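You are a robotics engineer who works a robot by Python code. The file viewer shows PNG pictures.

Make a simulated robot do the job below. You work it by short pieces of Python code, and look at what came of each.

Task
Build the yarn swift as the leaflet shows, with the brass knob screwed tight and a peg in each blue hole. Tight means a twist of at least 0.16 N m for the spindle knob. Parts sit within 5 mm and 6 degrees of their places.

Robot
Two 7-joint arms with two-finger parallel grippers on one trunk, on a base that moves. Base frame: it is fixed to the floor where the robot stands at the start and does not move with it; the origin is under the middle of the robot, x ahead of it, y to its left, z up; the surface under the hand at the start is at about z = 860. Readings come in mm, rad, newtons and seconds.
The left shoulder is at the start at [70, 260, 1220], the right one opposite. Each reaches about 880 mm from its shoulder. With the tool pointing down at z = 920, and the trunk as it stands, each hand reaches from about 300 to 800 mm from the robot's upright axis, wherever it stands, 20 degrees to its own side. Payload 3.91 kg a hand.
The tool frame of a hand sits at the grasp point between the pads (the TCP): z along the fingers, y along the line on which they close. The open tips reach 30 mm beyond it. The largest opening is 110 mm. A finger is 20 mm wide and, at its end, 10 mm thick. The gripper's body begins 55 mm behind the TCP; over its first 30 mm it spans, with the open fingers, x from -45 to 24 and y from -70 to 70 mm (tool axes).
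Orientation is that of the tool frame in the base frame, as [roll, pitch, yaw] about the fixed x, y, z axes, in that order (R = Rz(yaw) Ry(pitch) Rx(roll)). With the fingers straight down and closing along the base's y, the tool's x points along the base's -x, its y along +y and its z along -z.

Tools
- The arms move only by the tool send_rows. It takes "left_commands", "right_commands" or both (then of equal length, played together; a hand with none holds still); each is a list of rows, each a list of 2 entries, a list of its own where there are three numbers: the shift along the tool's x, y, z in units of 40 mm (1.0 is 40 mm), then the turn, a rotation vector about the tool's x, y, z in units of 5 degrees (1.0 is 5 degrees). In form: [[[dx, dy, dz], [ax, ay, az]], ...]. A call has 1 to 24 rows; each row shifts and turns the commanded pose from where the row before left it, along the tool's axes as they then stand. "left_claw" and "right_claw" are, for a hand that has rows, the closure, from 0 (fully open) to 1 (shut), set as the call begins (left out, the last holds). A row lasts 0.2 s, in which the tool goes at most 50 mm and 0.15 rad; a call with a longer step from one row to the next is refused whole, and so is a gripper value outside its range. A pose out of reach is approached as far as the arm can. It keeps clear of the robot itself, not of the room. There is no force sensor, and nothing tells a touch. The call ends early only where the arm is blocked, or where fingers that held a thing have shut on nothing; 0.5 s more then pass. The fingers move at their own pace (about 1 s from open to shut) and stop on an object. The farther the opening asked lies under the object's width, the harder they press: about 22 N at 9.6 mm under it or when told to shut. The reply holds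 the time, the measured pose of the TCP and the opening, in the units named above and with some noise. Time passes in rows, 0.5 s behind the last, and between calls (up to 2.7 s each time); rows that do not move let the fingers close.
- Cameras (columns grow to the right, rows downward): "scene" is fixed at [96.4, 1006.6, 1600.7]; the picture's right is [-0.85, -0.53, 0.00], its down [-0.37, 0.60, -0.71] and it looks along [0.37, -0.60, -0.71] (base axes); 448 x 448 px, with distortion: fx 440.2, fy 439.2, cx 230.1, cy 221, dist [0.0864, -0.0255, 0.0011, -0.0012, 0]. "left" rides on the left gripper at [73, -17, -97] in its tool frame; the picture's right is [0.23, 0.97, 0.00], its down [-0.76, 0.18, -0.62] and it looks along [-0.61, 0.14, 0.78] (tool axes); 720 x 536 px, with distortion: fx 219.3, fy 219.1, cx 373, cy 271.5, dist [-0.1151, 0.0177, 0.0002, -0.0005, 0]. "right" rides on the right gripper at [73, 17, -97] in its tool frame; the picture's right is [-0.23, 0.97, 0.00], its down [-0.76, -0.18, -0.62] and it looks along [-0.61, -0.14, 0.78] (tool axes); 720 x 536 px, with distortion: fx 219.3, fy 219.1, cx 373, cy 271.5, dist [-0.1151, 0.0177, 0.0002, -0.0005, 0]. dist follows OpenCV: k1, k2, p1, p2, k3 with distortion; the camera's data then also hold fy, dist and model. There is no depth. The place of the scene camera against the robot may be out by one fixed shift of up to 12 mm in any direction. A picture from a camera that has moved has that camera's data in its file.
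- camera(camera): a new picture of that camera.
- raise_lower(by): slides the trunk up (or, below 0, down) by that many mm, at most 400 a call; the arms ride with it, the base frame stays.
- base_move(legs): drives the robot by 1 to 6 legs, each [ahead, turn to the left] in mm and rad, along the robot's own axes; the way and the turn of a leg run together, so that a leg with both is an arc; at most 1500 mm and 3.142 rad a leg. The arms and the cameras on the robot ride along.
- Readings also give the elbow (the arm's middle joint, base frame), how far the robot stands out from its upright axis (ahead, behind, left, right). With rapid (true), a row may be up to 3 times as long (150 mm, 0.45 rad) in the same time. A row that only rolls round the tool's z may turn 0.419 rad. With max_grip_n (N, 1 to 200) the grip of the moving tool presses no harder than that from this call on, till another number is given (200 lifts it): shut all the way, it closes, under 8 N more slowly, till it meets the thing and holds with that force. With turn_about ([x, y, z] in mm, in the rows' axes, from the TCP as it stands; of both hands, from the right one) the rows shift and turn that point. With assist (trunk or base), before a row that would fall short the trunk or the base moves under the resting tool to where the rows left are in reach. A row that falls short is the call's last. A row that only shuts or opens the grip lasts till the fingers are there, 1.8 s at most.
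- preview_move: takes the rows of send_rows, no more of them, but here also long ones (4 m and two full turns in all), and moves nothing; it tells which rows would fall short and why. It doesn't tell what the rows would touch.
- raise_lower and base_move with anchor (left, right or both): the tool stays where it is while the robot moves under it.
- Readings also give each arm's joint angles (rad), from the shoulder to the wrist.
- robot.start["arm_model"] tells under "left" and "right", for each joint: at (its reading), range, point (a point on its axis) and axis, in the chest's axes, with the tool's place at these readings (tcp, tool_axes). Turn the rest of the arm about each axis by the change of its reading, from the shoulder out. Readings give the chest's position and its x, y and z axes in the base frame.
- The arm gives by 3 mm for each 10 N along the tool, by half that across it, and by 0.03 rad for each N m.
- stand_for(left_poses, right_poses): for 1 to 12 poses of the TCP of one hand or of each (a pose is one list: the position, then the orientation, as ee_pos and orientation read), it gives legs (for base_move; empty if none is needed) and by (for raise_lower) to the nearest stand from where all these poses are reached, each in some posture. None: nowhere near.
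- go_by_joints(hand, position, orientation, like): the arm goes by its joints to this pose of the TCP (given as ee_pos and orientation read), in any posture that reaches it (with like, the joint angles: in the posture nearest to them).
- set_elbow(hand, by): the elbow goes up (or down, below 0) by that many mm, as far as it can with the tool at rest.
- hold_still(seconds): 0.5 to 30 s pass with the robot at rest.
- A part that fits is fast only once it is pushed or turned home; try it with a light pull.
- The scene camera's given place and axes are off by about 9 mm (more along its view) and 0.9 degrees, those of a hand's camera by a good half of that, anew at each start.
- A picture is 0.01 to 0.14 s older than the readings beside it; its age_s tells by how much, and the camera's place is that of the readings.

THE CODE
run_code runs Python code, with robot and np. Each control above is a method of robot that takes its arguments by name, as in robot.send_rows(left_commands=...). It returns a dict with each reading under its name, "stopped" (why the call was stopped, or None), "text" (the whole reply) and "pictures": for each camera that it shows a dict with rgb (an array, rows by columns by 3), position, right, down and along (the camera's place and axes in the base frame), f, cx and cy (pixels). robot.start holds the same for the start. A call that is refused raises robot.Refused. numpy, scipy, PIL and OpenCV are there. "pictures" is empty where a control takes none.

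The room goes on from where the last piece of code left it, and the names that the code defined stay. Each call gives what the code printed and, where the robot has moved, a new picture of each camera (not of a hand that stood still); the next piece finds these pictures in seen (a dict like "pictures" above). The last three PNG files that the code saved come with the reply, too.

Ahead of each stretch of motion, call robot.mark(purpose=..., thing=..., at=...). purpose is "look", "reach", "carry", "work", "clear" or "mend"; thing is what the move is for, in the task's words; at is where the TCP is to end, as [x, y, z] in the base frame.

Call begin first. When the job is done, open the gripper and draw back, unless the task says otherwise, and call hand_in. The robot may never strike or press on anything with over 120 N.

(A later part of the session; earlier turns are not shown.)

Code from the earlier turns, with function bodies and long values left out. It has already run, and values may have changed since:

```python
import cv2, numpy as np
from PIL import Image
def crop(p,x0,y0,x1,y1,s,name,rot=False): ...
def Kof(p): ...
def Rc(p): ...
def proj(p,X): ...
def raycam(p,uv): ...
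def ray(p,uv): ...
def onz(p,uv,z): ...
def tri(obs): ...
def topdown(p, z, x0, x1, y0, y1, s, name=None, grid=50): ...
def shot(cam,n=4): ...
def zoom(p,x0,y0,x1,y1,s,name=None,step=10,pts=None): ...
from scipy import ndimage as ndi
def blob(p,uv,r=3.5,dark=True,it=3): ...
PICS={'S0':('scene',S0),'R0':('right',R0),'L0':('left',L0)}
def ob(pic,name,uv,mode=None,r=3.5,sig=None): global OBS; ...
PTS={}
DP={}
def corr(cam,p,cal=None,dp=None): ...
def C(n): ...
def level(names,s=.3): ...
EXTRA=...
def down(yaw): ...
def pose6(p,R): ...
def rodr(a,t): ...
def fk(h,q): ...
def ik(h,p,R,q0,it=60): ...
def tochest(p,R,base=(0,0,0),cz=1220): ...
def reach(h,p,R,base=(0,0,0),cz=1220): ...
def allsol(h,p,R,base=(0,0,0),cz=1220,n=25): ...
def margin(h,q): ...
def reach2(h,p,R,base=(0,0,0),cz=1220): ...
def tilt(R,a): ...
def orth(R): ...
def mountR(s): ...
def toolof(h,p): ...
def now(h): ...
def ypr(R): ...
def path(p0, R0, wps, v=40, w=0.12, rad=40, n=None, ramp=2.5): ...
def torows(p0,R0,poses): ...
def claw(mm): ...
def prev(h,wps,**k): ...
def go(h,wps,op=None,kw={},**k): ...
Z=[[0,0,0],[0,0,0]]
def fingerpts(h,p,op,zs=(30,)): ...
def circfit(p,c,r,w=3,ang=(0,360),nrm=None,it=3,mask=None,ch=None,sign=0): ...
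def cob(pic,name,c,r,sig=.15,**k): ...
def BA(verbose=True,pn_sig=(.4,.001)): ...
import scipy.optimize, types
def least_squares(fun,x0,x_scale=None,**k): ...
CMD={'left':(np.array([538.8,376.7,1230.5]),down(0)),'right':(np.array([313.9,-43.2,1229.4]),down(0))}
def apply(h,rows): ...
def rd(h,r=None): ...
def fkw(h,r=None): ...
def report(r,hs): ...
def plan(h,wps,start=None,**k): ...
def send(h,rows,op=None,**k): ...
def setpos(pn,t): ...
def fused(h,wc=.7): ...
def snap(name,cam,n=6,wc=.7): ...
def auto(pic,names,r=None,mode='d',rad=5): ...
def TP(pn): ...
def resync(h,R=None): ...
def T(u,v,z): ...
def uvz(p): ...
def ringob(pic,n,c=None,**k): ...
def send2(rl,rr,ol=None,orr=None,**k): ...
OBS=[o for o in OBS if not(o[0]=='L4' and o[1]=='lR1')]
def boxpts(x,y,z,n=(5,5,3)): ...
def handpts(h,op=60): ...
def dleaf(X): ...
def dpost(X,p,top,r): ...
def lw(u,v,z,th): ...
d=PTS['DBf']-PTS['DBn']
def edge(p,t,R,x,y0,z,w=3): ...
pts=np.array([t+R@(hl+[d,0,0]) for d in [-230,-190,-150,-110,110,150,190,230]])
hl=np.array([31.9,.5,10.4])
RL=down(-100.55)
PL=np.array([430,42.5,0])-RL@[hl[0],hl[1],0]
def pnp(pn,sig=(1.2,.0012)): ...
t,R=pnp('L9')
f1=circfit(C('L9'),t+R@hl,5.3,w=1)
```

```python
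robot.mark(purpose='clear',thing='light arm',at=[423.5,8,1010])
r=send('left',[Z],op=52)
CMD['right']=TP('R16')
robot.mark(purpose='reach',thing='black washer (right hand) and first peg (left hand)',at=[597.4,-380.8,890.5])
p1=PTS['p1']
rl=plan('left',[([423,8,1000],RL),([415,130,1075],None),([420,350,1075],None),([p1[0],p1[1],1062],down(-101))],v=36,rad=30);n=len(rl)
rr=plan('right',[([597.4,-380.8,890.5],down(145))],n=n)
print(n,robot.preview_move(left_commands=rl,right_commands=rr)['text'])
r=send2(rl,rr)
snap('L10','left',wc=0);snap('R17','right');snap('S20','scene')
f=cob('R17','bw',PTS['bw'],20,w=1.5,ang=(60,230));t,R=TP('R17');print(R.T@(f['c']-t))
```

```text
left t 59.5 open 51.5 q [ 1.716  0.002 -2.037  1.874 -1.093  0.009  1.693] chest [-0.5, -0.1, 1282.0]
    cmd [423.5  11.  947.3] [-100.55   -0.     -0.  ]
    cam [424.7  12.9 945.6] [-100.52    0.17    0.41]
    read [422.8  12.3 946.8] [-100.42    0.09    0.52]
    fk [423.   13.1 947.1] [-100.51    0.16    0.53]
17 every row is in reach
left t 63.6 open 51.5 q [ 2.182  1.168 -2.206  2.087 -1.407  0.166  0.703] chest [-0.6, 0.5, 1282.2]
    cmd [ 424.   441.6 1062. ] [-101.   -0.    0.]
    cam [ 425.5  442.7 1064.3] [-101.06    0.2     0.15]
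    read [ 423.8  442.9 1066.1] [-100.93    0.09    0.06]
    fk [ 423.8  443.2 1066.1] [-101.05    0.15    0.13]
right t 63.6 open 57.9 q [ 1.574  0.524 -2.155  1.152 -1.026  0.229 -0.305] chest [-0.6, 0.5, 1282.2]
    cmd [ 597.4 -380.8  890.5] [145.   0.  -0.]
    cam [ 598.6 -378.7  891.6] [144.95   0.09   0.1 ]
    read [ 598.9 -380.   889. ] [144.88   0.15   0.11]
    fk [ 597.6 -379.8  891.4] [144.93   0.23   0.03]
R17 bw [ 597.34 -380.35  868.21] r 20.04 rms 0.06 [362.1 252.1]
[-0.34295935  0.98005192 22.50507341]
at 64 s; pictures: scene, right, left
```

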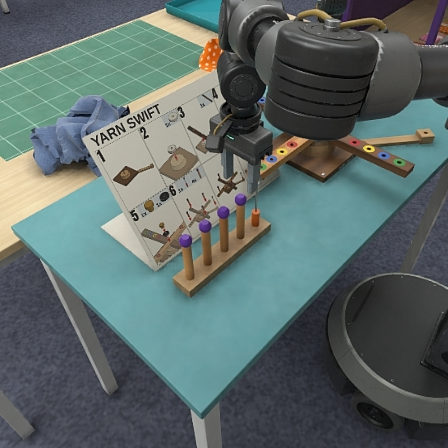

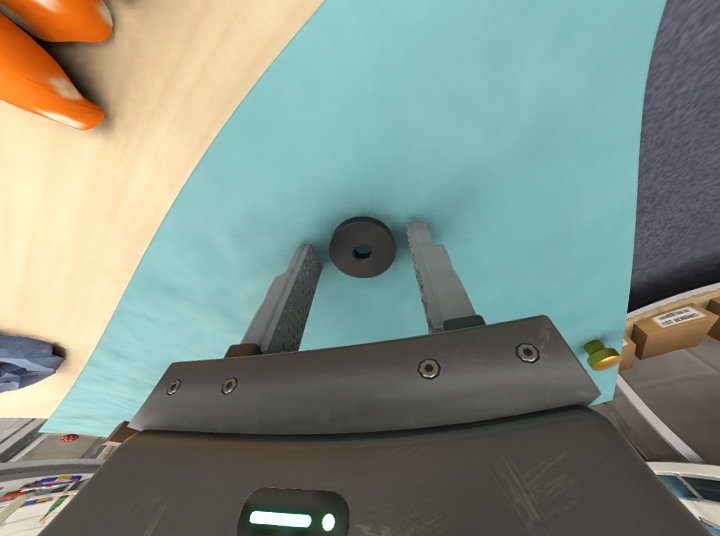

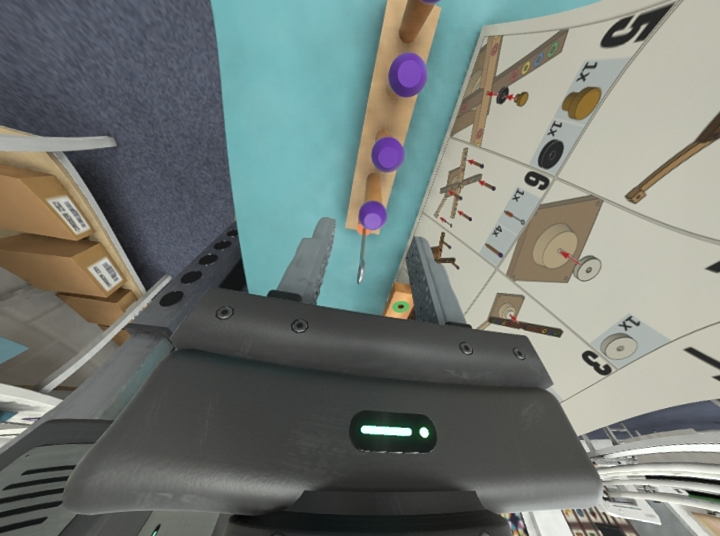

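```python
def leafview(p,name,a0=0,a1=420,b0=0,b1=300,s=3):
    o=PTS['leafBL'];ex=PTS['leafBR']-o;ex/=np.linalg.norm(ex);ey=PTS['leafTR']-PTS['leafBR'];ey-=ex*(ey@ex);ey/=np.linalg.norm(ey)
    A,B=np.meshgrid(np.arange(a0,a1,1/s),np.arange(b1,b0,-1/s));uv=proj(p,o+A.reshape(-1,1)*ex+B.reshape(-1,1)*ey).astype(np.float32)
    Image.fromarray(cv2.remap(p['rgb'],uv[:,0].reshape(A.shape),uv[:,1].reshape(A.shape),cv2.INTER_CUBIC)).save(name)
leafview(C('L10'),'a.png',0,330,0,270,4)
robot.mark(purpose='reach',thing='black washer',at=[597.4,-380.8,890.5])
r=send('right',[Z],op=0)
assert 36<r['right_opening']<42
snap('R18','right')
robot.mark(purpose='carry',thing='black washer',at=[430,42.5,970])
rows=prev('right',[([595,-372,945],None),([540,-230,1022],None),([445,5,1016],down(-191)),([430,42.5,1002],down(-191))],v=38,rad=35)
r=send('right',rows)
snap('R19','right',wc=0)
```

```text
right t 64.3 open 38.2 q [ 1.573  0.52  -2.157  1.143 -1.026  0.232 -0.309] chest [-0.7, 0.4, 1282.2]
    cmd [ 597.4 -380.8  890.5] [145.   0.  -0.]
    cam [ 598.9 -380.7  890.6] [144.84   0.08   0.03]
    read [ 599.1 -381.   889.6] [144.88   0.15   0.11]
    fk [ 598.9 -380.4  891.2] [144.96   0.16   0.11]
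17 rows: every row is in reach
right t 68.2 open 38.2 q [ 1.773 -0.176 -1.894  1.669 -1.194  0.162  0.426] chest [0.2, 0.3, 1282.7]
    cmd [ 430.    42.5 1002. ] [169.   0.   0.]
    cam [ 430.4   43.3 1002.4] [168.97   0.1    0.02]
    read [ 429.8   43.7 1001.9] [169.06   0.09  -0.06]
    fk [ 431.    42.5 1001.4] [169.06   0.07   0.07]
at 68 s; pictures: scene, right, a.png
```

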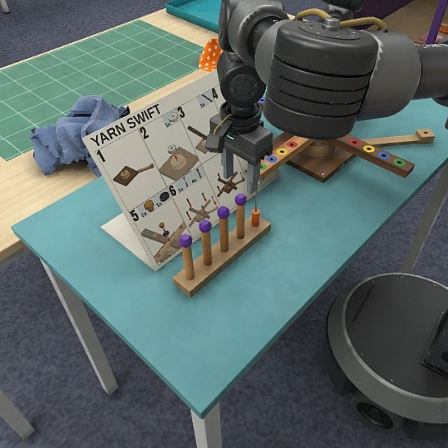

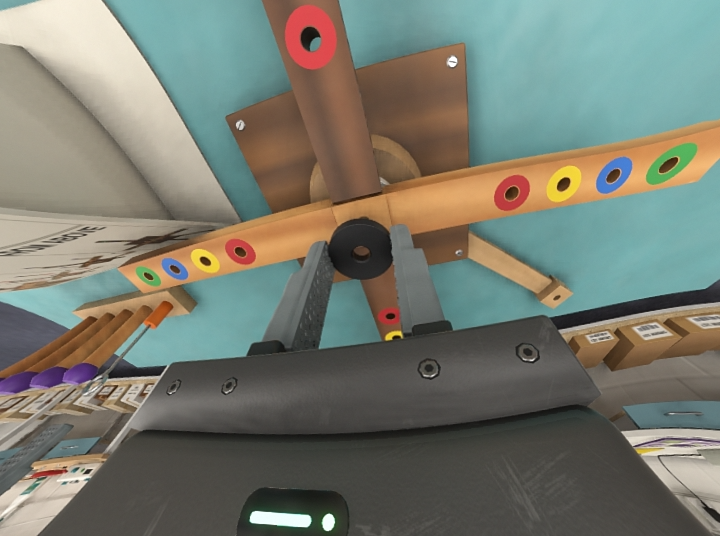

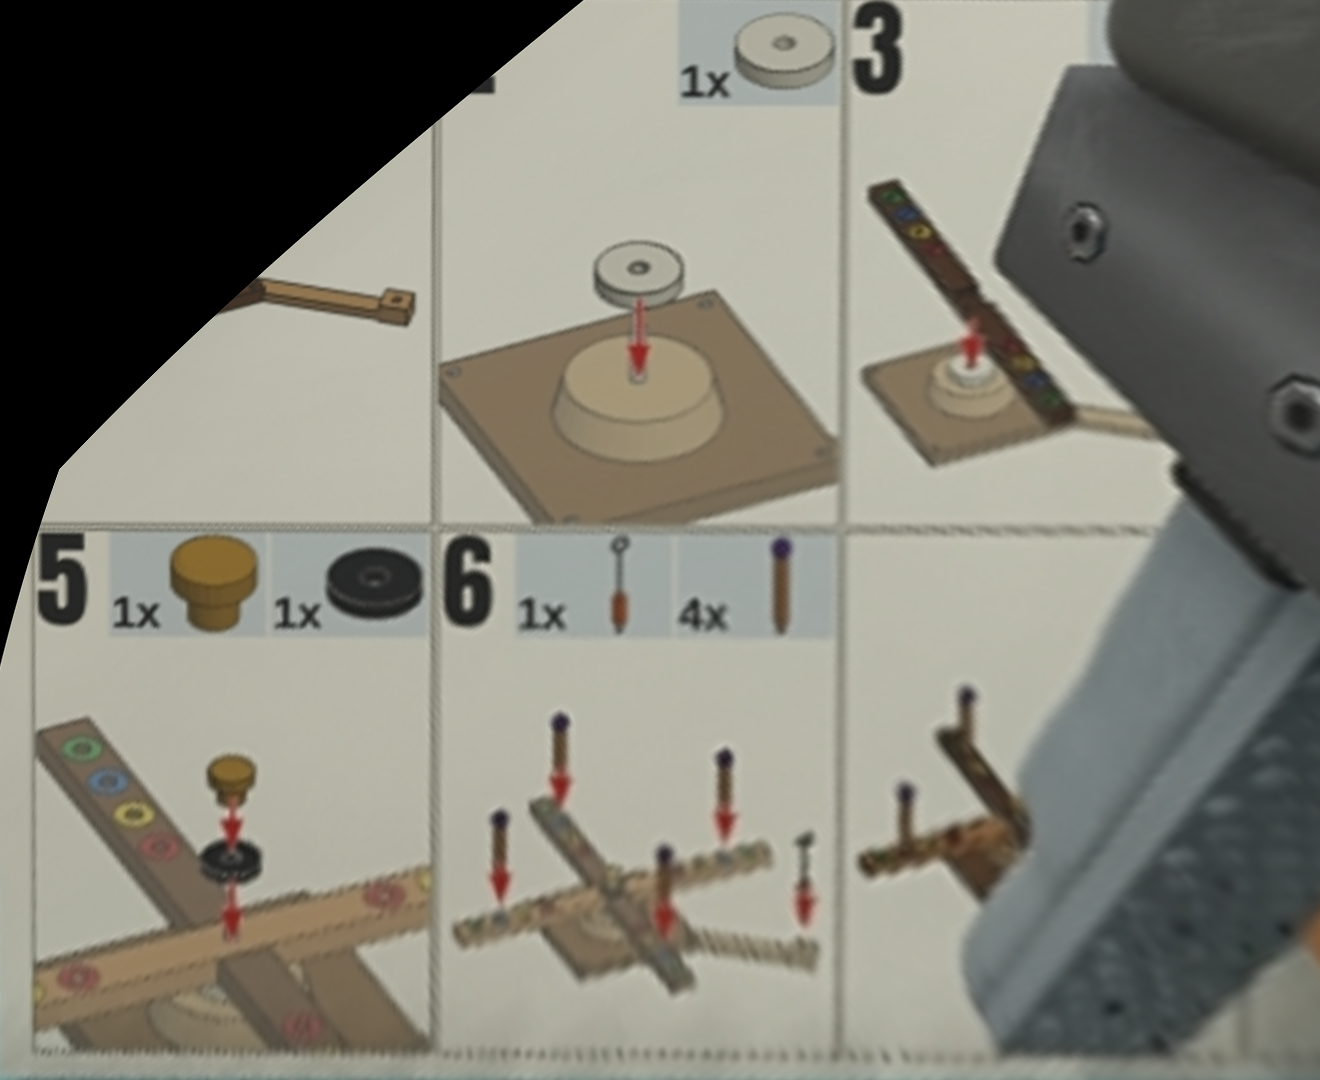

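```python
for c,d in zip('RYBG',[110,150,190,230]):
    PTS['L%sl'%c]=T(0,d,938.1);PTS['L%sr'%c]=T(0,-d,938.1)
    ringob('R19','L%sl'%c,sig=.2);ringob('R19','L%sr'%c,sig=.25)
ringob('R19','DRf');ringob('R19','DRn',sig=.3)
auto('R19',['sNE','sSE','sNW'],mode='b',rad=4);auto('R19',['gh'])
keep=[o for o in OBS if o[0]=='R19' and o[1][0]=='L'];OBS=[o for o in OBS if not(o[0]=='R19' and o[1][0]=='L')]
t,R=pnp('R19');OBS+=keep
for o in keep: PTS[o[1]]=onz(C('R19'),o[2],938.1);print(o[1],uvz(PTS[o[1]]).round(1))
f=circfit(C('R19'),t+R@[-.3,0,22.6],20,ang=[(130,215)],w=1.2);print(R.T@(f['c']-t),f['r'],f['c'])
f=circfit(C('R19'),t+R@[-.3,0,22.6],6.2,w=1.2);print(R.T@(f['c']-t),f['r'],f['c'])
zoom(PICS['R19'][1],300,190,430,300,8,'a.png',pts=f['pts'][::4]);
```

```text
R19 LRl [450.43 151.01 938.1 ] r 13.30 rms 0.09 [239.9 251.8]
R19 LRr [408.78 -64.85 938.1 ] r 13.33 rms 0.06 [511.5 193.1]
R19 LYl [457.95 190.27 938.1 ] r 13.47 rms 0.06 [204.8 260.9]
R19 LYr [ 401.23 -104.15  938.1 ] r 13.44 rms 0.05 [563.4 184.1]
R19 LBl [465.58 229.43 938.1 ] r 13.24 rms 0.10 [174.4 268.9]
R19 LBr [ 393.69 -143.37  938.1 ] r 13.28 rms 0.04 [613.  175.7]
R19 LGl [473.01 268.78 938.1 ] r 13.15 rms 0.08 [148.  276.2]
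R19 LGr [ 386.08 -182.64  938.1 ] r 13.30 rms 0.05 [667.9 165.2]
R19 DRf [537.51  22.07 938.15] r 13.44 rms 0.04 [310.2  38.7]
R19 DRn [322.21  64.16 938.26] r 13.42 rms 0.14 [389.9 315.9]
pnp R19 [ 430.91   42.94 1002.05] [169.07   0.08  -0.  ] res 2.4
LRl [ -0.1 110.7 938.1]
LRr [   0.1 -109.4  938.1]
LYl [ -0.3 150.7 938.1]
LYr [   0.2 -149.5  938.1]
LBl [ -0.2 190.6 938.1]
LBr [   0.3 -189.5  938.1]
LGl [ -0.4 230.7 938.1]
LGr [   0.3 -229.6  938.1]
[-1.87476697 -0.26933513 22.6004847 ] 19.775798114834696 [429.1270372   43.59238327 979.44639533]
[-1.01203641 -0.00031657 22.60005603] 5.236036476009787 [429.92313372  43.16470872 979.44639533]
at 68 s; pictures: a.png
```

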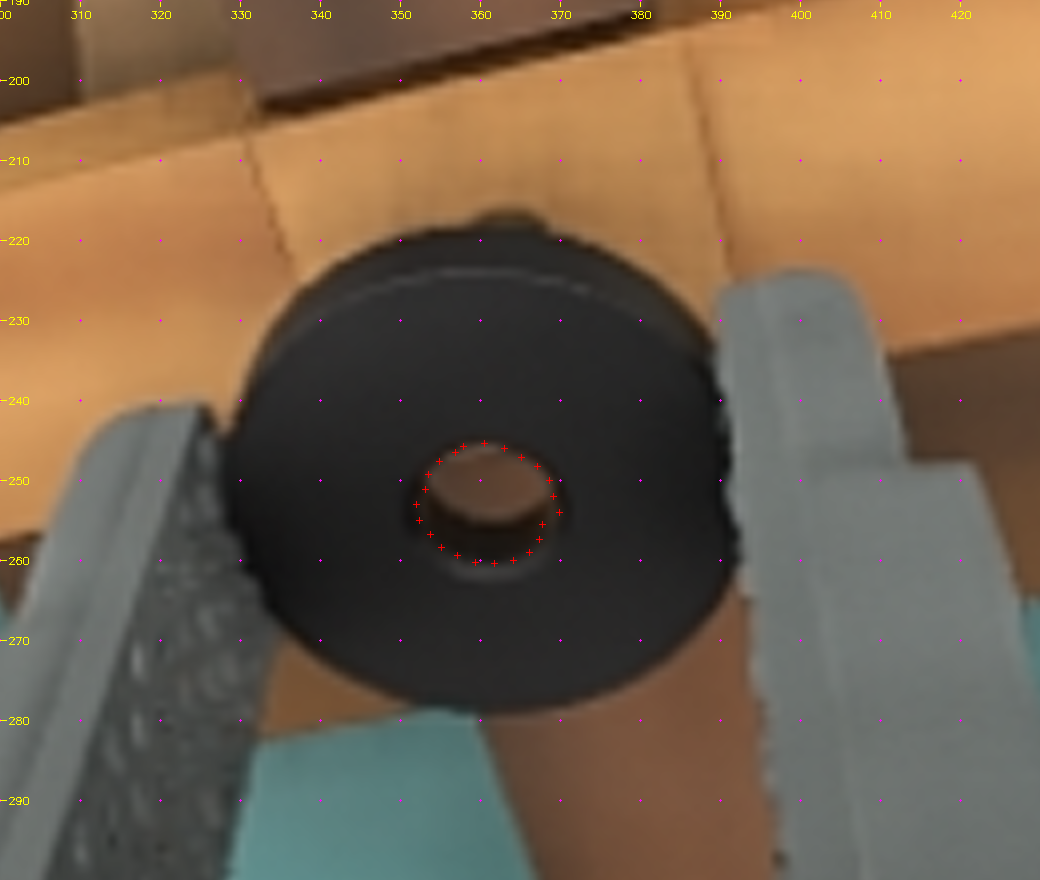

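```python
r=go('right',[([430.5,41.6,995],down(169)),([430.5,41.6,969.3],down(169))],v=8,rad=3)
snap('R20','right',wc=0)
zoom(PICS['R20'][1],300,190,430,300,8,'a.png',pts=proj(C('R20'),PTS['sptop']));
# knob from earlier views
for pn,uv in [('R16',(570,318.5)),('S0',(409.4,73.2)),('R0',(193.8,215.8))]: ob(pn,'knobtop',uv)
print(tri([(C(o[0]),o[2]) for o in OBS if o[1]=='knobtop']))
zoom(PICS['R17'][1],570,325,640,385,14,'b.png');
```

```text
right t 70.2 open 38.2 q [ 1.721 -0.187 -1.951  1.646 -1.15   0.117  0.412] chest [0.2, 0.4, 1282.3]
    cmd [430.5  41.6 969.3] [169.  -0.   0.]
    cam [431.6  41.8 970. ] [169.04   0.3   -0.01]
    read [430.2  43.2 968.7] [169.06   0.21  -0.06]
    fk [430.8  41.4 969. ] [169.07   0.17  -0.05]
(array([ 329.99245792, -454.80456879,  884.32157953]), [array([-0.3,  0.1]), array([-0.1,  0.2]), array([-0.4,  0.1])])
at 70 s; pictures: scene, right, a.png, b.png
```

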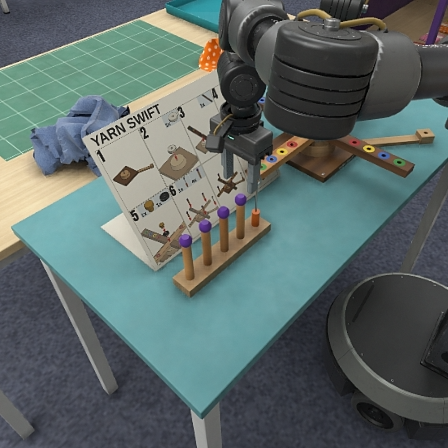

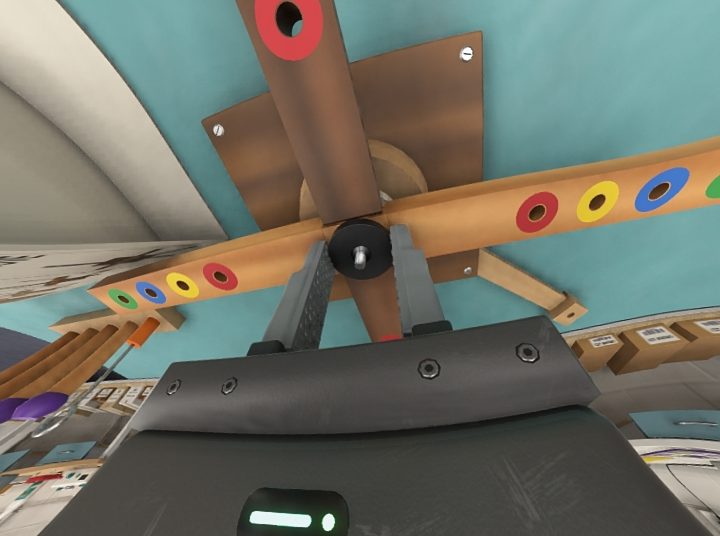

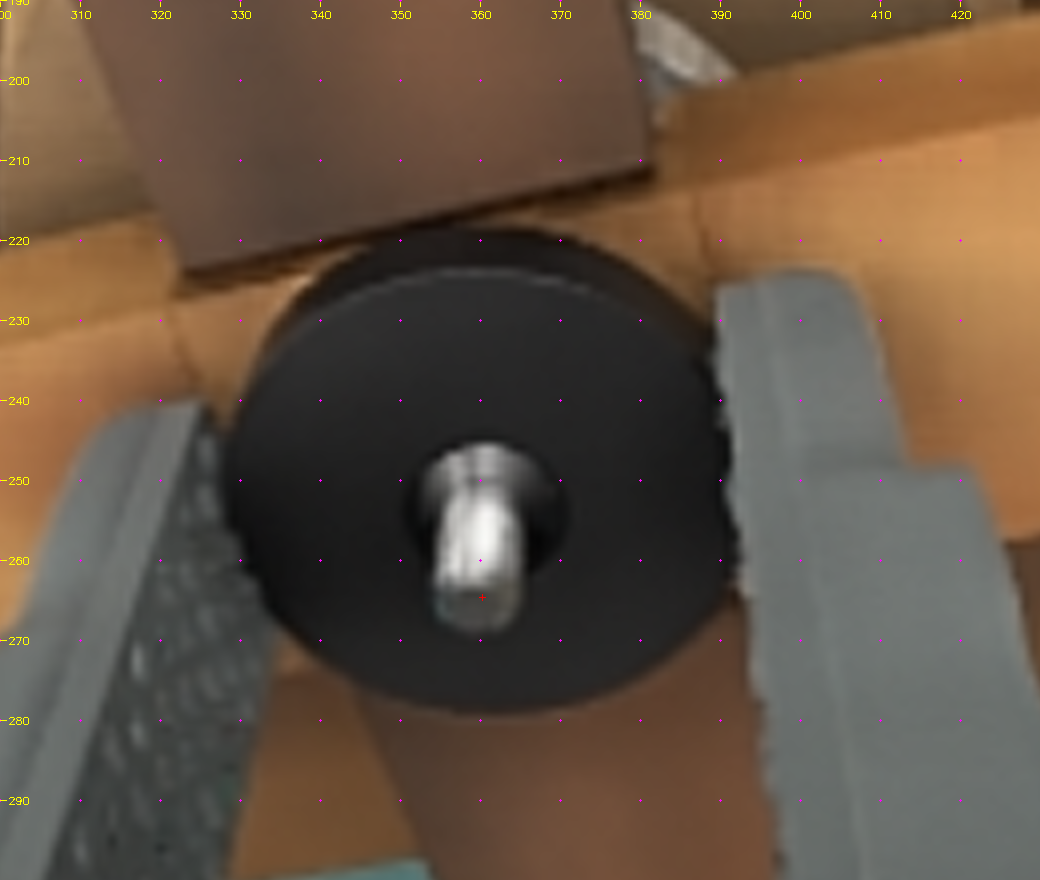

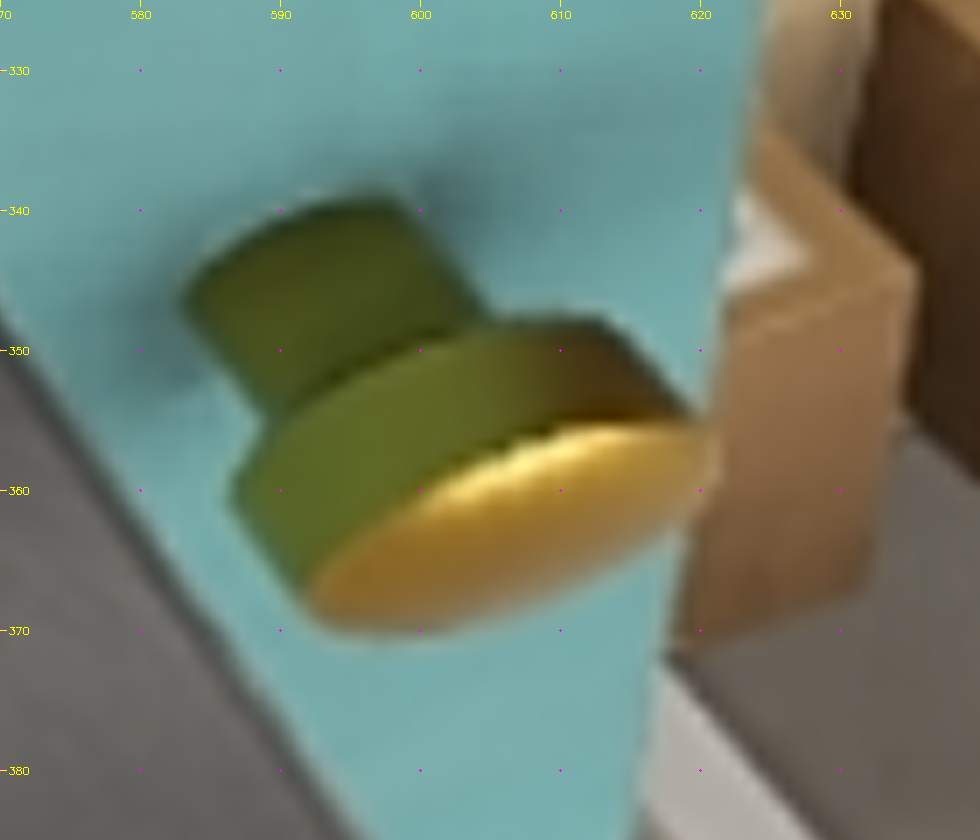

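```python
robot.mark(purpose='clear',thing='black washer',at=[430,41,1015])
r=send('right',[Z],op=52)
robot.mark(purpose='reach',thing='brass knob',at=[330,-455,896])
rows=prev('right',[([430,38,1020],down(169)),([350,-300,1020],None),([330,-455,950],down(-125))],v=40,rad=30)
r=send('right',rows)
snap('R21','right',wc=0)
f=cob('R21','knobtop',[330,-455,884.3],15,w=2.5)
zoom(PICS['R21'][1],300,160,430,270,8,'a.png',pts=f['pts'][::4]);
```

```text
right t 70.7 open 52.2 q [ 1.721 -0.19  -1.951  1.641 -1.15   0.119  0.41 ] chest [0.3, 0.1, 1282.3]
    cmd [430.5  41.6 969.3] [169.  -0.   0.]
    cam [432.1  42.  969.8] [169.01   0.23  -0.04]
    read [430.6  43.3 968.4] [168.94   0.09  -0.06]
    fk [431.2  42.4 969.1] [169.09   0.18  -0.07]
17 rows: every row is in reach
right t 74.5 open 52.2 q [ 1.827  1.262 -2.196  2.229 -1.216 -0.166 -1.656] chest [-1.0, 0.4, 1281.4]
    cmd [ 330. -455.  950.] [-125.    0.   -0.]
    cam [ 329.8 -455.1  950.9] [-125.05   -0.07    0.19]
    read [ 328.8 -454.9  949.6] [-124.88   -0.03    0.17]
    fk [ 328.  -455.1  948.5] [-125.      0.01    0.17]
R21 knobtop [ 328.88 -455.06  884.3 ] r 14.86 rms 0.08 [363. 221.]
at 75 s; pictures: scene, right, a.png
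```

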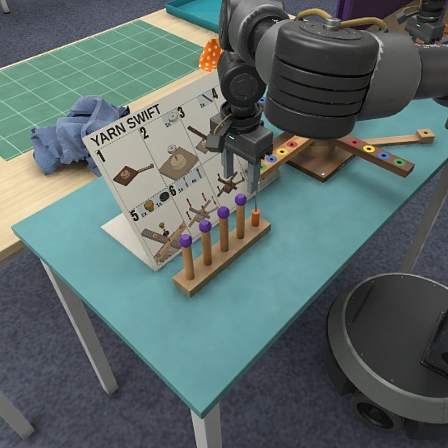

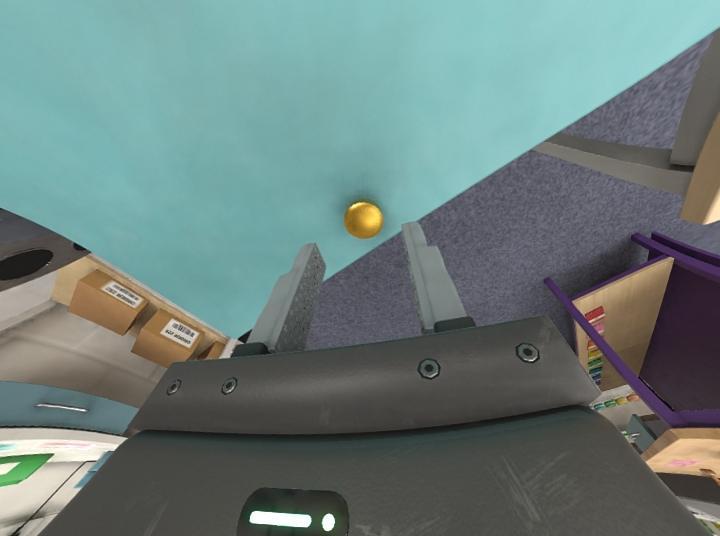

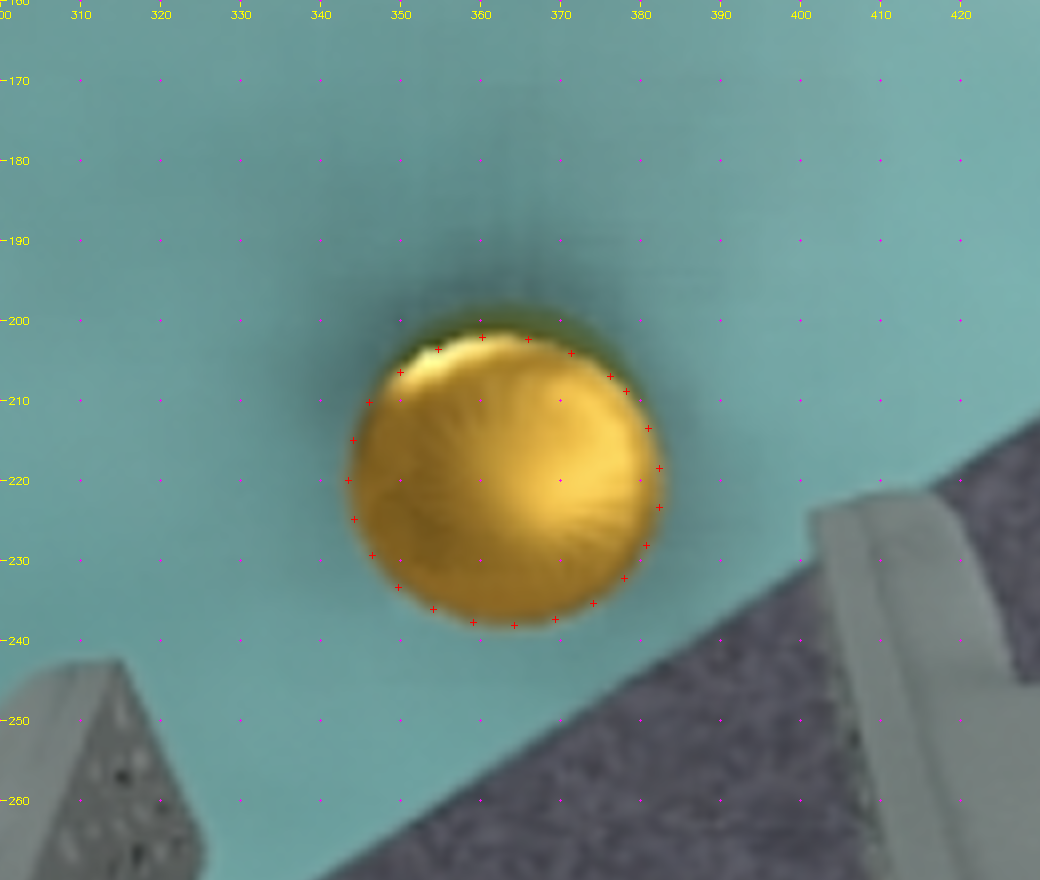

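```python
r=go('right',[([329.9,-454.9,898],down(-125))],v=16)
snap('R22','right',wc=0)
f=cob('R22','knobtop',[329,-455,884.3],15,w=2.5)
cob('R17','knobtop',[329.5,-455,884.3],15,w=2.5,ang=(120,300),sig=.4)
print(tri([(C(o[0]),o[2]) for o in OBS if o[1]=='knobtop']))
t,R=TP('R22');print(R.T@(f['c']-t))
zoom(PICS['R22'][1],300,200,430,310,8,'a.png',pts=f['pts'][::4]);
```

```text
right t 76.0 open 52.2 q [ 1.66   1.223 -2.194  2.14  -1.086 -0.255 -1.724] chest [-0.6, 0.3, 1279.6]
    cmd [ 329.9 -454.9  898. ] [-125.    0.    0.]
    cam [ 330.9 -454.6  899.1] [-125.01   -0.01    0.11]
    read [ 331.9 -455.   896.4] [-124.94   -0.09    0.06]
    fk [ 330.7 -454.8  898.2] [-125.04   -0.09    0.15]
R22 knobtop [ 329.81 -454.75  884.3 ] r 14.81 rms 0.08 [358.1 261.9]
R17 knobtop [ 328.24 -454.52  884.3 ] r 15.72 rms 0.27 [605.7 362.8]
(array([ 329.74403804, -454.67145893,  884.5445758 ]), [array([-0.2,  0.4]), array([-0. ,  0.1]), array([-0.5,  0.1]), array([ 0.3, -1. ]), array([-0.2,  0.2]), array([ 0.1, -0.3])])
[-0.71692842 -1.11262833 13.63149468]
at 76 s; pictures: scene, right, a.png
```

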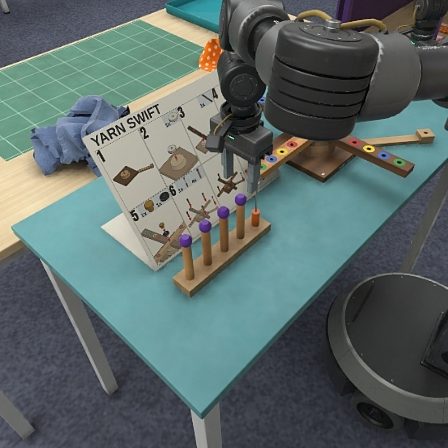

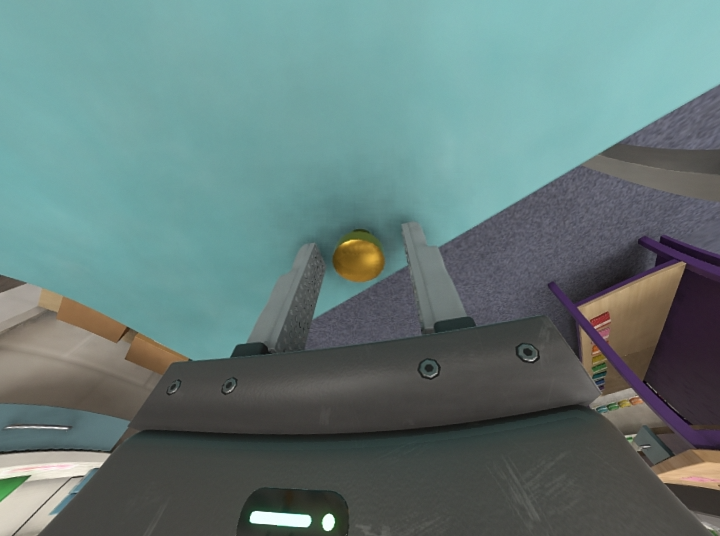

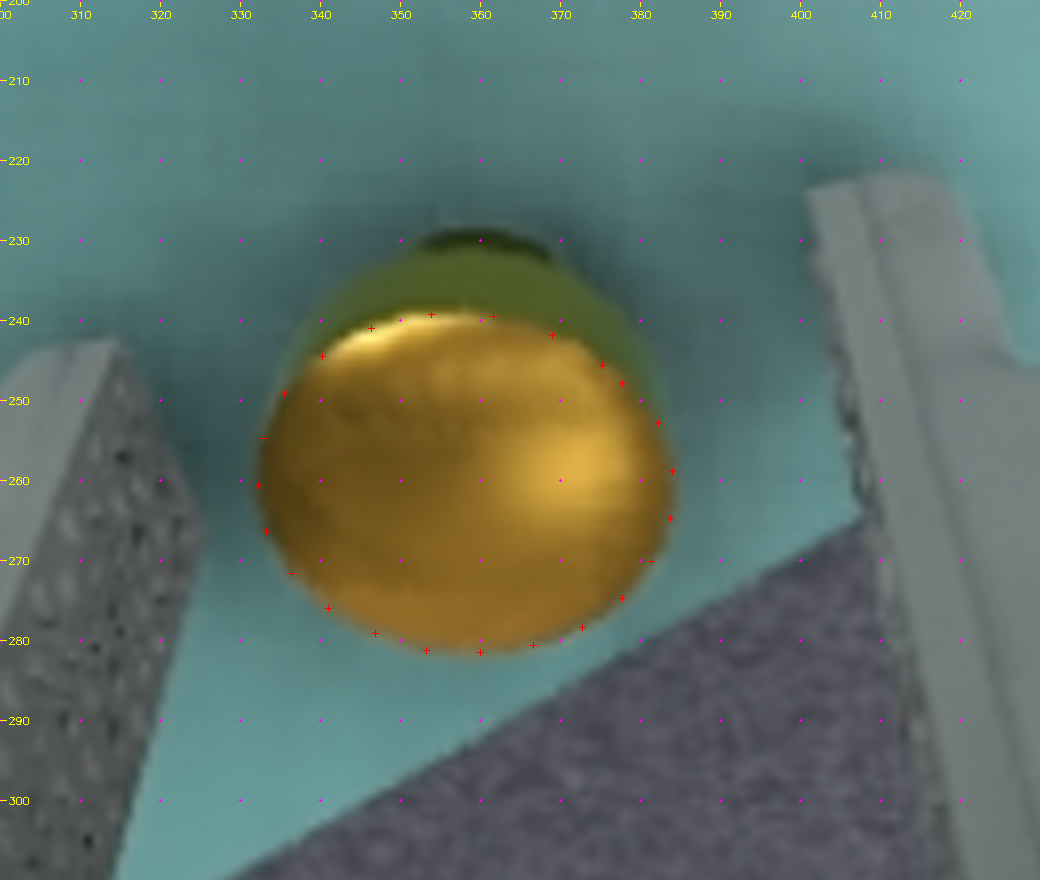

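```python
r=send('right',[Z],op=0)
assert 26<r['right_opening']<32
snap('R23','right',wc=0)
robot.mark(purpose='carry',thing='brass knob',at=[430,42.5,990])
rows=prev('right',[([332,-448,960],down(-125)),([365,-290,1032],down(-85)),([424,10,1026],down(-5)),([429.3,42.5,1010],down(0))],v=38,w=.13,rad=35,n=24)
r=send('right',rows)
snap('R24','right',wc=0);print([l for l in r['text'].split('\n') if 'allow' in l])
```

```text
right t 77.0 open 29.0 q [ 1.658  1.223 -2.194  2.143 -1.086 -0.258 -1.721] chest [-0.7, 0.2, 1279.6]
    cmd [ 329.9 -454.9  898. ] [-125.    0.    0.]
    cam [ 331.1 -455.5  897.4] [-125.     -0.14    0.1 ]
    read [ 330.3 -454.4  898.6] [-124.94   -0.09    0.06]
    fk [ 329.7 -454.4  897.8] [-125.06   -0.09    0.11]
24 rows: every row is in reach
right t 82.2 open 29.0 q [ 1.815 -0.183 -1.916  1.688 -1.155  0.19  -2.883] chest [0.6, 1.0, 1281.9]
    cmd [ 429.3   42.5 1010. ] [-0. -0. -0.]
    cam [ 428.9   43.6 1009.2] [ 0.1  -0.05 -0.11]
    read [ 428.8   43.7 1007.9] [ 0.15 -0.02 -0.11]
    fk [ 429.4   44.3 1008.7] [ 0.16 -0.14 -0.2 ]
["right joints allow a turn about the tool's z of: [5.934, -0.175]"]
at 82 s; pictures: scene, right
```

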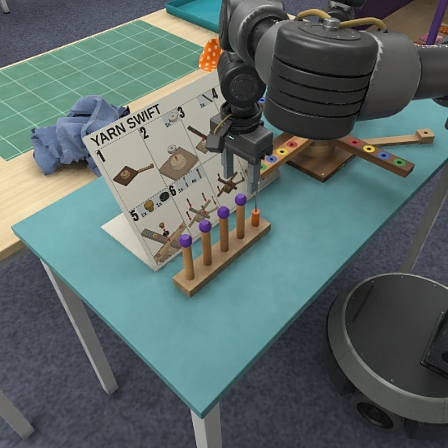

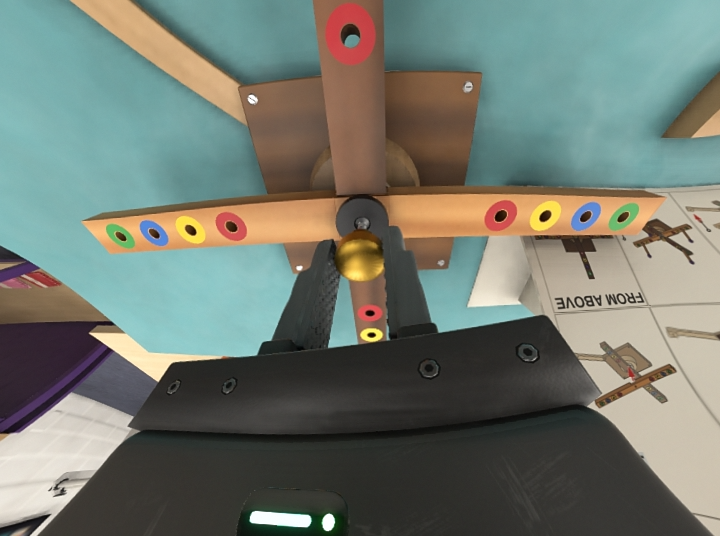

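```python
RINGS=[a+c+s for a,ss in [('D','fn'),('L','lr')] for c in 'RYBG' for s in ss]
for n in [n for n in RINGS if n[0]=='L']+['DRn','DRf','DYf']: ringob('R24',n,sig=.2)
auto('R24',['sNE','sSE'],mode='b',rad=4);cob('R24','sSW',PTS['sSW'],4,w=1.8,sig=.4)
EXTRA.append(level([n for n in RINGS],.4))
def dist(a,b,d,s=.15): return lambda D,cal:(np.linalg.norm(D[a]-D[b])-d)/s
EXTRA+=[dist('DBf','DBn',380,.5),dist('LBl','LBr',380,.5)]
BA(['DBf','DBn','LBl','LBr','hub','sptop','gh','tc1'],(.9,.0012))
t,R=TP('R24');print(t,ypr(R))
for z in [13,14,15]:
    f=circfit(C('R24'),t+R@[-.7,0,z],14.9,w=1.5,ang=[(-50,50),(130,230)]);print(R.T@(f['c']-t),f['r'],f['uv'])
t3,R3=TP('R23');f3=circfit(C('R23'),t3+R3@[-.7,0,14],14.9,w=1.5,ang=[(5,105),(185,285)]);print(f3['uv'])
print('cross centre',np.mean([PTS[n] for n in RINGS],0))
zoom(PICS['R24'][1],310,185,420,295,9,'a.png',pts=np.r_[f['pts'][::4],proj(C('R24'),[PTS['sptop']])]);
leafview(C('R24'),'b.png',200,420,0,140,6)
```

```text
R24 LRl [450.5  151.17 938.1 ] r 13.33 rms 0.06 [500.3 215.8]
R24 LRr [409.31 -64.49 938.1 ] r 13.31 rms 0.06 [230.8 226.5]
R24 LYl [457.99 190.4  938.1 ] r 13.43 rms 0.05 [545.  215.9]
R24 LYr [ 401.76 -103.75  938.1 ] r 13.43 rms 0.07 [190.1 229.8]
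R24 LBl [465.5  229.59 938.1 ] r 13.29 rms 0.07 [585.4 216.4]
R24 LBr [ 394.3  -142.97  938.1 ] r 13.24 rms 0.06 [153.7 233.1]
R24 LGl [472.95 268.84 938.1 ] r 13.23 rms 0.05 [622.9 216.8]
R24 LGr [ 386.81 -182.17  938.1 ] r 13.20 rms 0.06 [120.3 236.1]
R24 DRn [322.53  64.2  938.26] r 13.42 rms 0.04 [350.   35.3]
R24 DRf [537.83  22.44 938.15] r 13.48 rms 0.07 [369.5 312.9]
R24 DYf [577.14  14.81 938.13] r 13.60 rms 0.12 [371.1 334.6]
R24 sSW [359.6  147.45 878.49] r 3.40 rms 0.08 [468.1  86.5]
scene [ 9.64  0.84 11.39] [-0.78 -0.53  0.16] sd [1.1  1.29 1.37] [0.05 0.06 0.05]
left [ 1.78  2.17 -5.06] [-0.11 -0.38 -0.09] sd [0.28 0.8  1.04] [0.07 0.06 0.05]
right [ 7.77 -3.86  8.98] [ 0.11 -0.09  0.11] sd [0.18 0.77 1.01] [0.05 0.04 0.04]
rms 0.43 FING [28.85  9.55  0.81] tool res [ 0.1 -0.3  0.6 -0.2 -0.7  0.4 -0.   0.5 -0.4  0.2 -0.5  0.2  0.5  0.2  0.3  0.7 -0.5  0.4  1.  -0.8 -1.3 -1.1 -0.5 -0.  -0.5  0.4  0.4 -0.2  0.4  0.1  0.1
 -0.4]
dp {'L7': [-0.4, 0.3, -0.1], 'L8': [-0.1, 0.2, 0.0], 'L9': [-0.1, 0.3, -0.2], 'R17': [0.1, -0.1, 0.1], 'R19': [-0.2, -0.4, -0.1], 'R21': [0.2, -0.5, -0.1], 'R22': [-0.1, 0.3, 0.0], 'R24': [-0.4, 0.1, 0.1]}
DBf [616.5   6.9 938. ] [0.3 0.3 1.3]
DBn [243.8  78.8 938. ] [0.4 0.4 1.3]
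LBl [465.6 229.4 937.9] [0.3 0.4 1.3]
LBr [ 394.4 -143.7  938. ] [0.3 0.4 1.3]
gh [ 194.3 -150.   885.2] [0.4 0.5 1.3]
hub [429.7  42.5 905.6] [0.3 0.3 1.3]
sptop [429.6  42.2 958. ] [0.3 0.4 1.3]
tc1 [286.7 786.7 858.6] [0.8 0.8 1.3]
[ 429.16116423   43.50041844 1008.58092514] [ 0.11 -0.05 -0.11]
[-0.0309096   0.32401572 12.99902031] 14.379203048201664 [360.14003463 261.16599494]
[-0.72136756  0.10514122 14.00013341] 14.522185108629525 [360.17097466 261.16894215]
[-1.40607494 -0.12954379 15.00122164] 14.665573532784402 [360.17219359 261.16909072]
[359.7298482  261.68153144]
cross centre [430.06864731  42.86247403 938.04743387]
at 82 s; pictures: a.png, b.png
```

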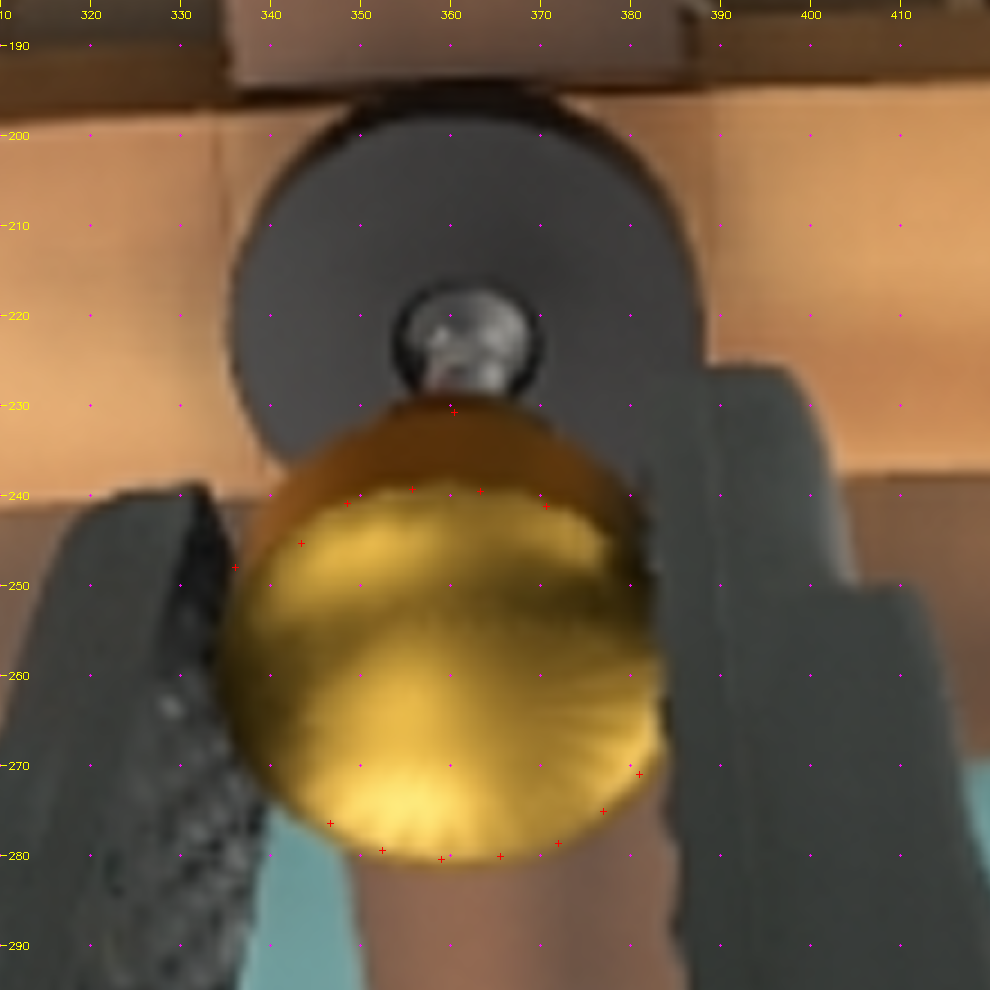

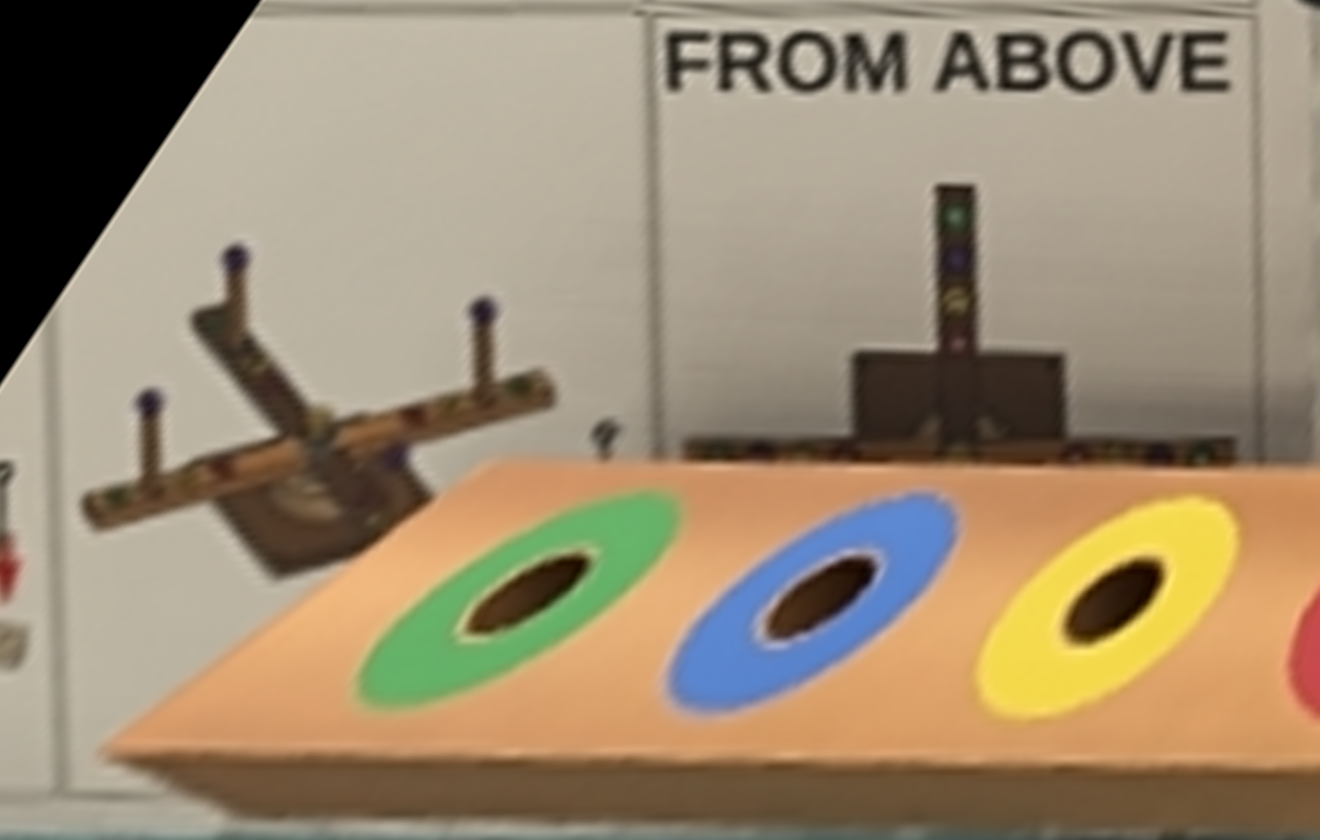

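```python
CMD['right']=TP('R24');hk=np.array([-.6,0,39.3]);AX=np.array([429.8,42.5,0])
def kp(yaw,z): R=down(yaw);return (AX-R@[hk[0],hk[1],0]+[0,0,z],R)
r=go('right',[kp(0,1004),kp(0,992.5)],v=5,rad=2)
def vis(p,X,h):
    uv=proj(p,X)[0]
    if not(25<uv[0]<695 and 25<uv[1]<300):return False
    if h=='right': return not(uv[1]>205 and 255<uv[0]<445)
    return not(uv[1]>200 and 280<uv[0]<470) and uv[1]<275+(uv[0]-200)*.12
def locate(pn,h,fix=True):
    snap(pn,h,n=4,wc=0);p=C(pn);out={}
    for n in RINGS:
        if n in SKIP or not vis(p,PTS[n],h):continue
        try:f=circfit(p,PTS[n],13.4,w=3)
        except Exception: continue
        if f['rms']<.15 and abs(f['r']-13.4)<.35: ob(pn,n,f['uv'],sig=.2);out[n]=f['c']
    for n in ['sNE','sNW','sSE','sSW']:
        if vis(p,PTS[n],h):
            try:f=circfit(p,PTS[n],3.8,w=2)
            except Exception: continue
            if f['rms']<.25 and 2.8<f['r']<4.4: ob(pn,n,f['uv'],sig=.4);out[n]=f['c']
    print({n:(uvz(c)-uvz(PTS[n]))[:2].round(1).tolist() for n,c in out.items()})
    return pnp(pn)
SKIP=[]
def knobuv(pn):
    t,R=TP(pn);y=ypr(R)[0];f=circfit(C(pn),t+R@[-.7,0,14],14.6,w=1.5,ang=[(y-50,y+50),(y+130,y+230)]);print('knob',f['uv'].round(2),round(f['r'],2),(R.T@(f['c']-t)).round(2));return f
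t,R=locate('R25','right');knobuv('R25')
zoom(PICS['R25'][1],310,185,420,295,9,'a.png');
```

```text
right t 83.7 open 29.0 q [ 1.787 -0.187 -1.939  1.677 -1.141  0.166 -2.892] chest [0.4, 1.0, 1281.9]
    cmd [429.2  42.5 992.5] [-0.  0.  0.]
    cam [430.4  41.3 994.4] [ 0.09 -0.11 -0.15]
    read [430.   44.1 993.6] [ 0.09 -0.02 -0.11]
    fk [429.8  43.4 993.6] [ 0.18 -0.15 -0.15]
{'LRl': [0.2, 0.7], 'LRr': [0.2, 0.3], 'LYl': [0.1, 0.9], 'LYr': [0.3, 0.3], 'LBl': [0.1, 1.0], 'LBr': [0.4, 0.3], 'LGl': [0.1, 1.1], 'LGr': [0.3, 0.3], 'sSE': [-0.2, -0.4], 'sSW': [-0.1, 1.0]}
pnp R25 [429.83  42.53 993.53] [ 0.05 -0.08 -0.19] res 2.4
knob [359.88 261.14] 14.51 [-0.65 -0.04 14.  ]
at 84 s; pictures: scene, right, a.png
```

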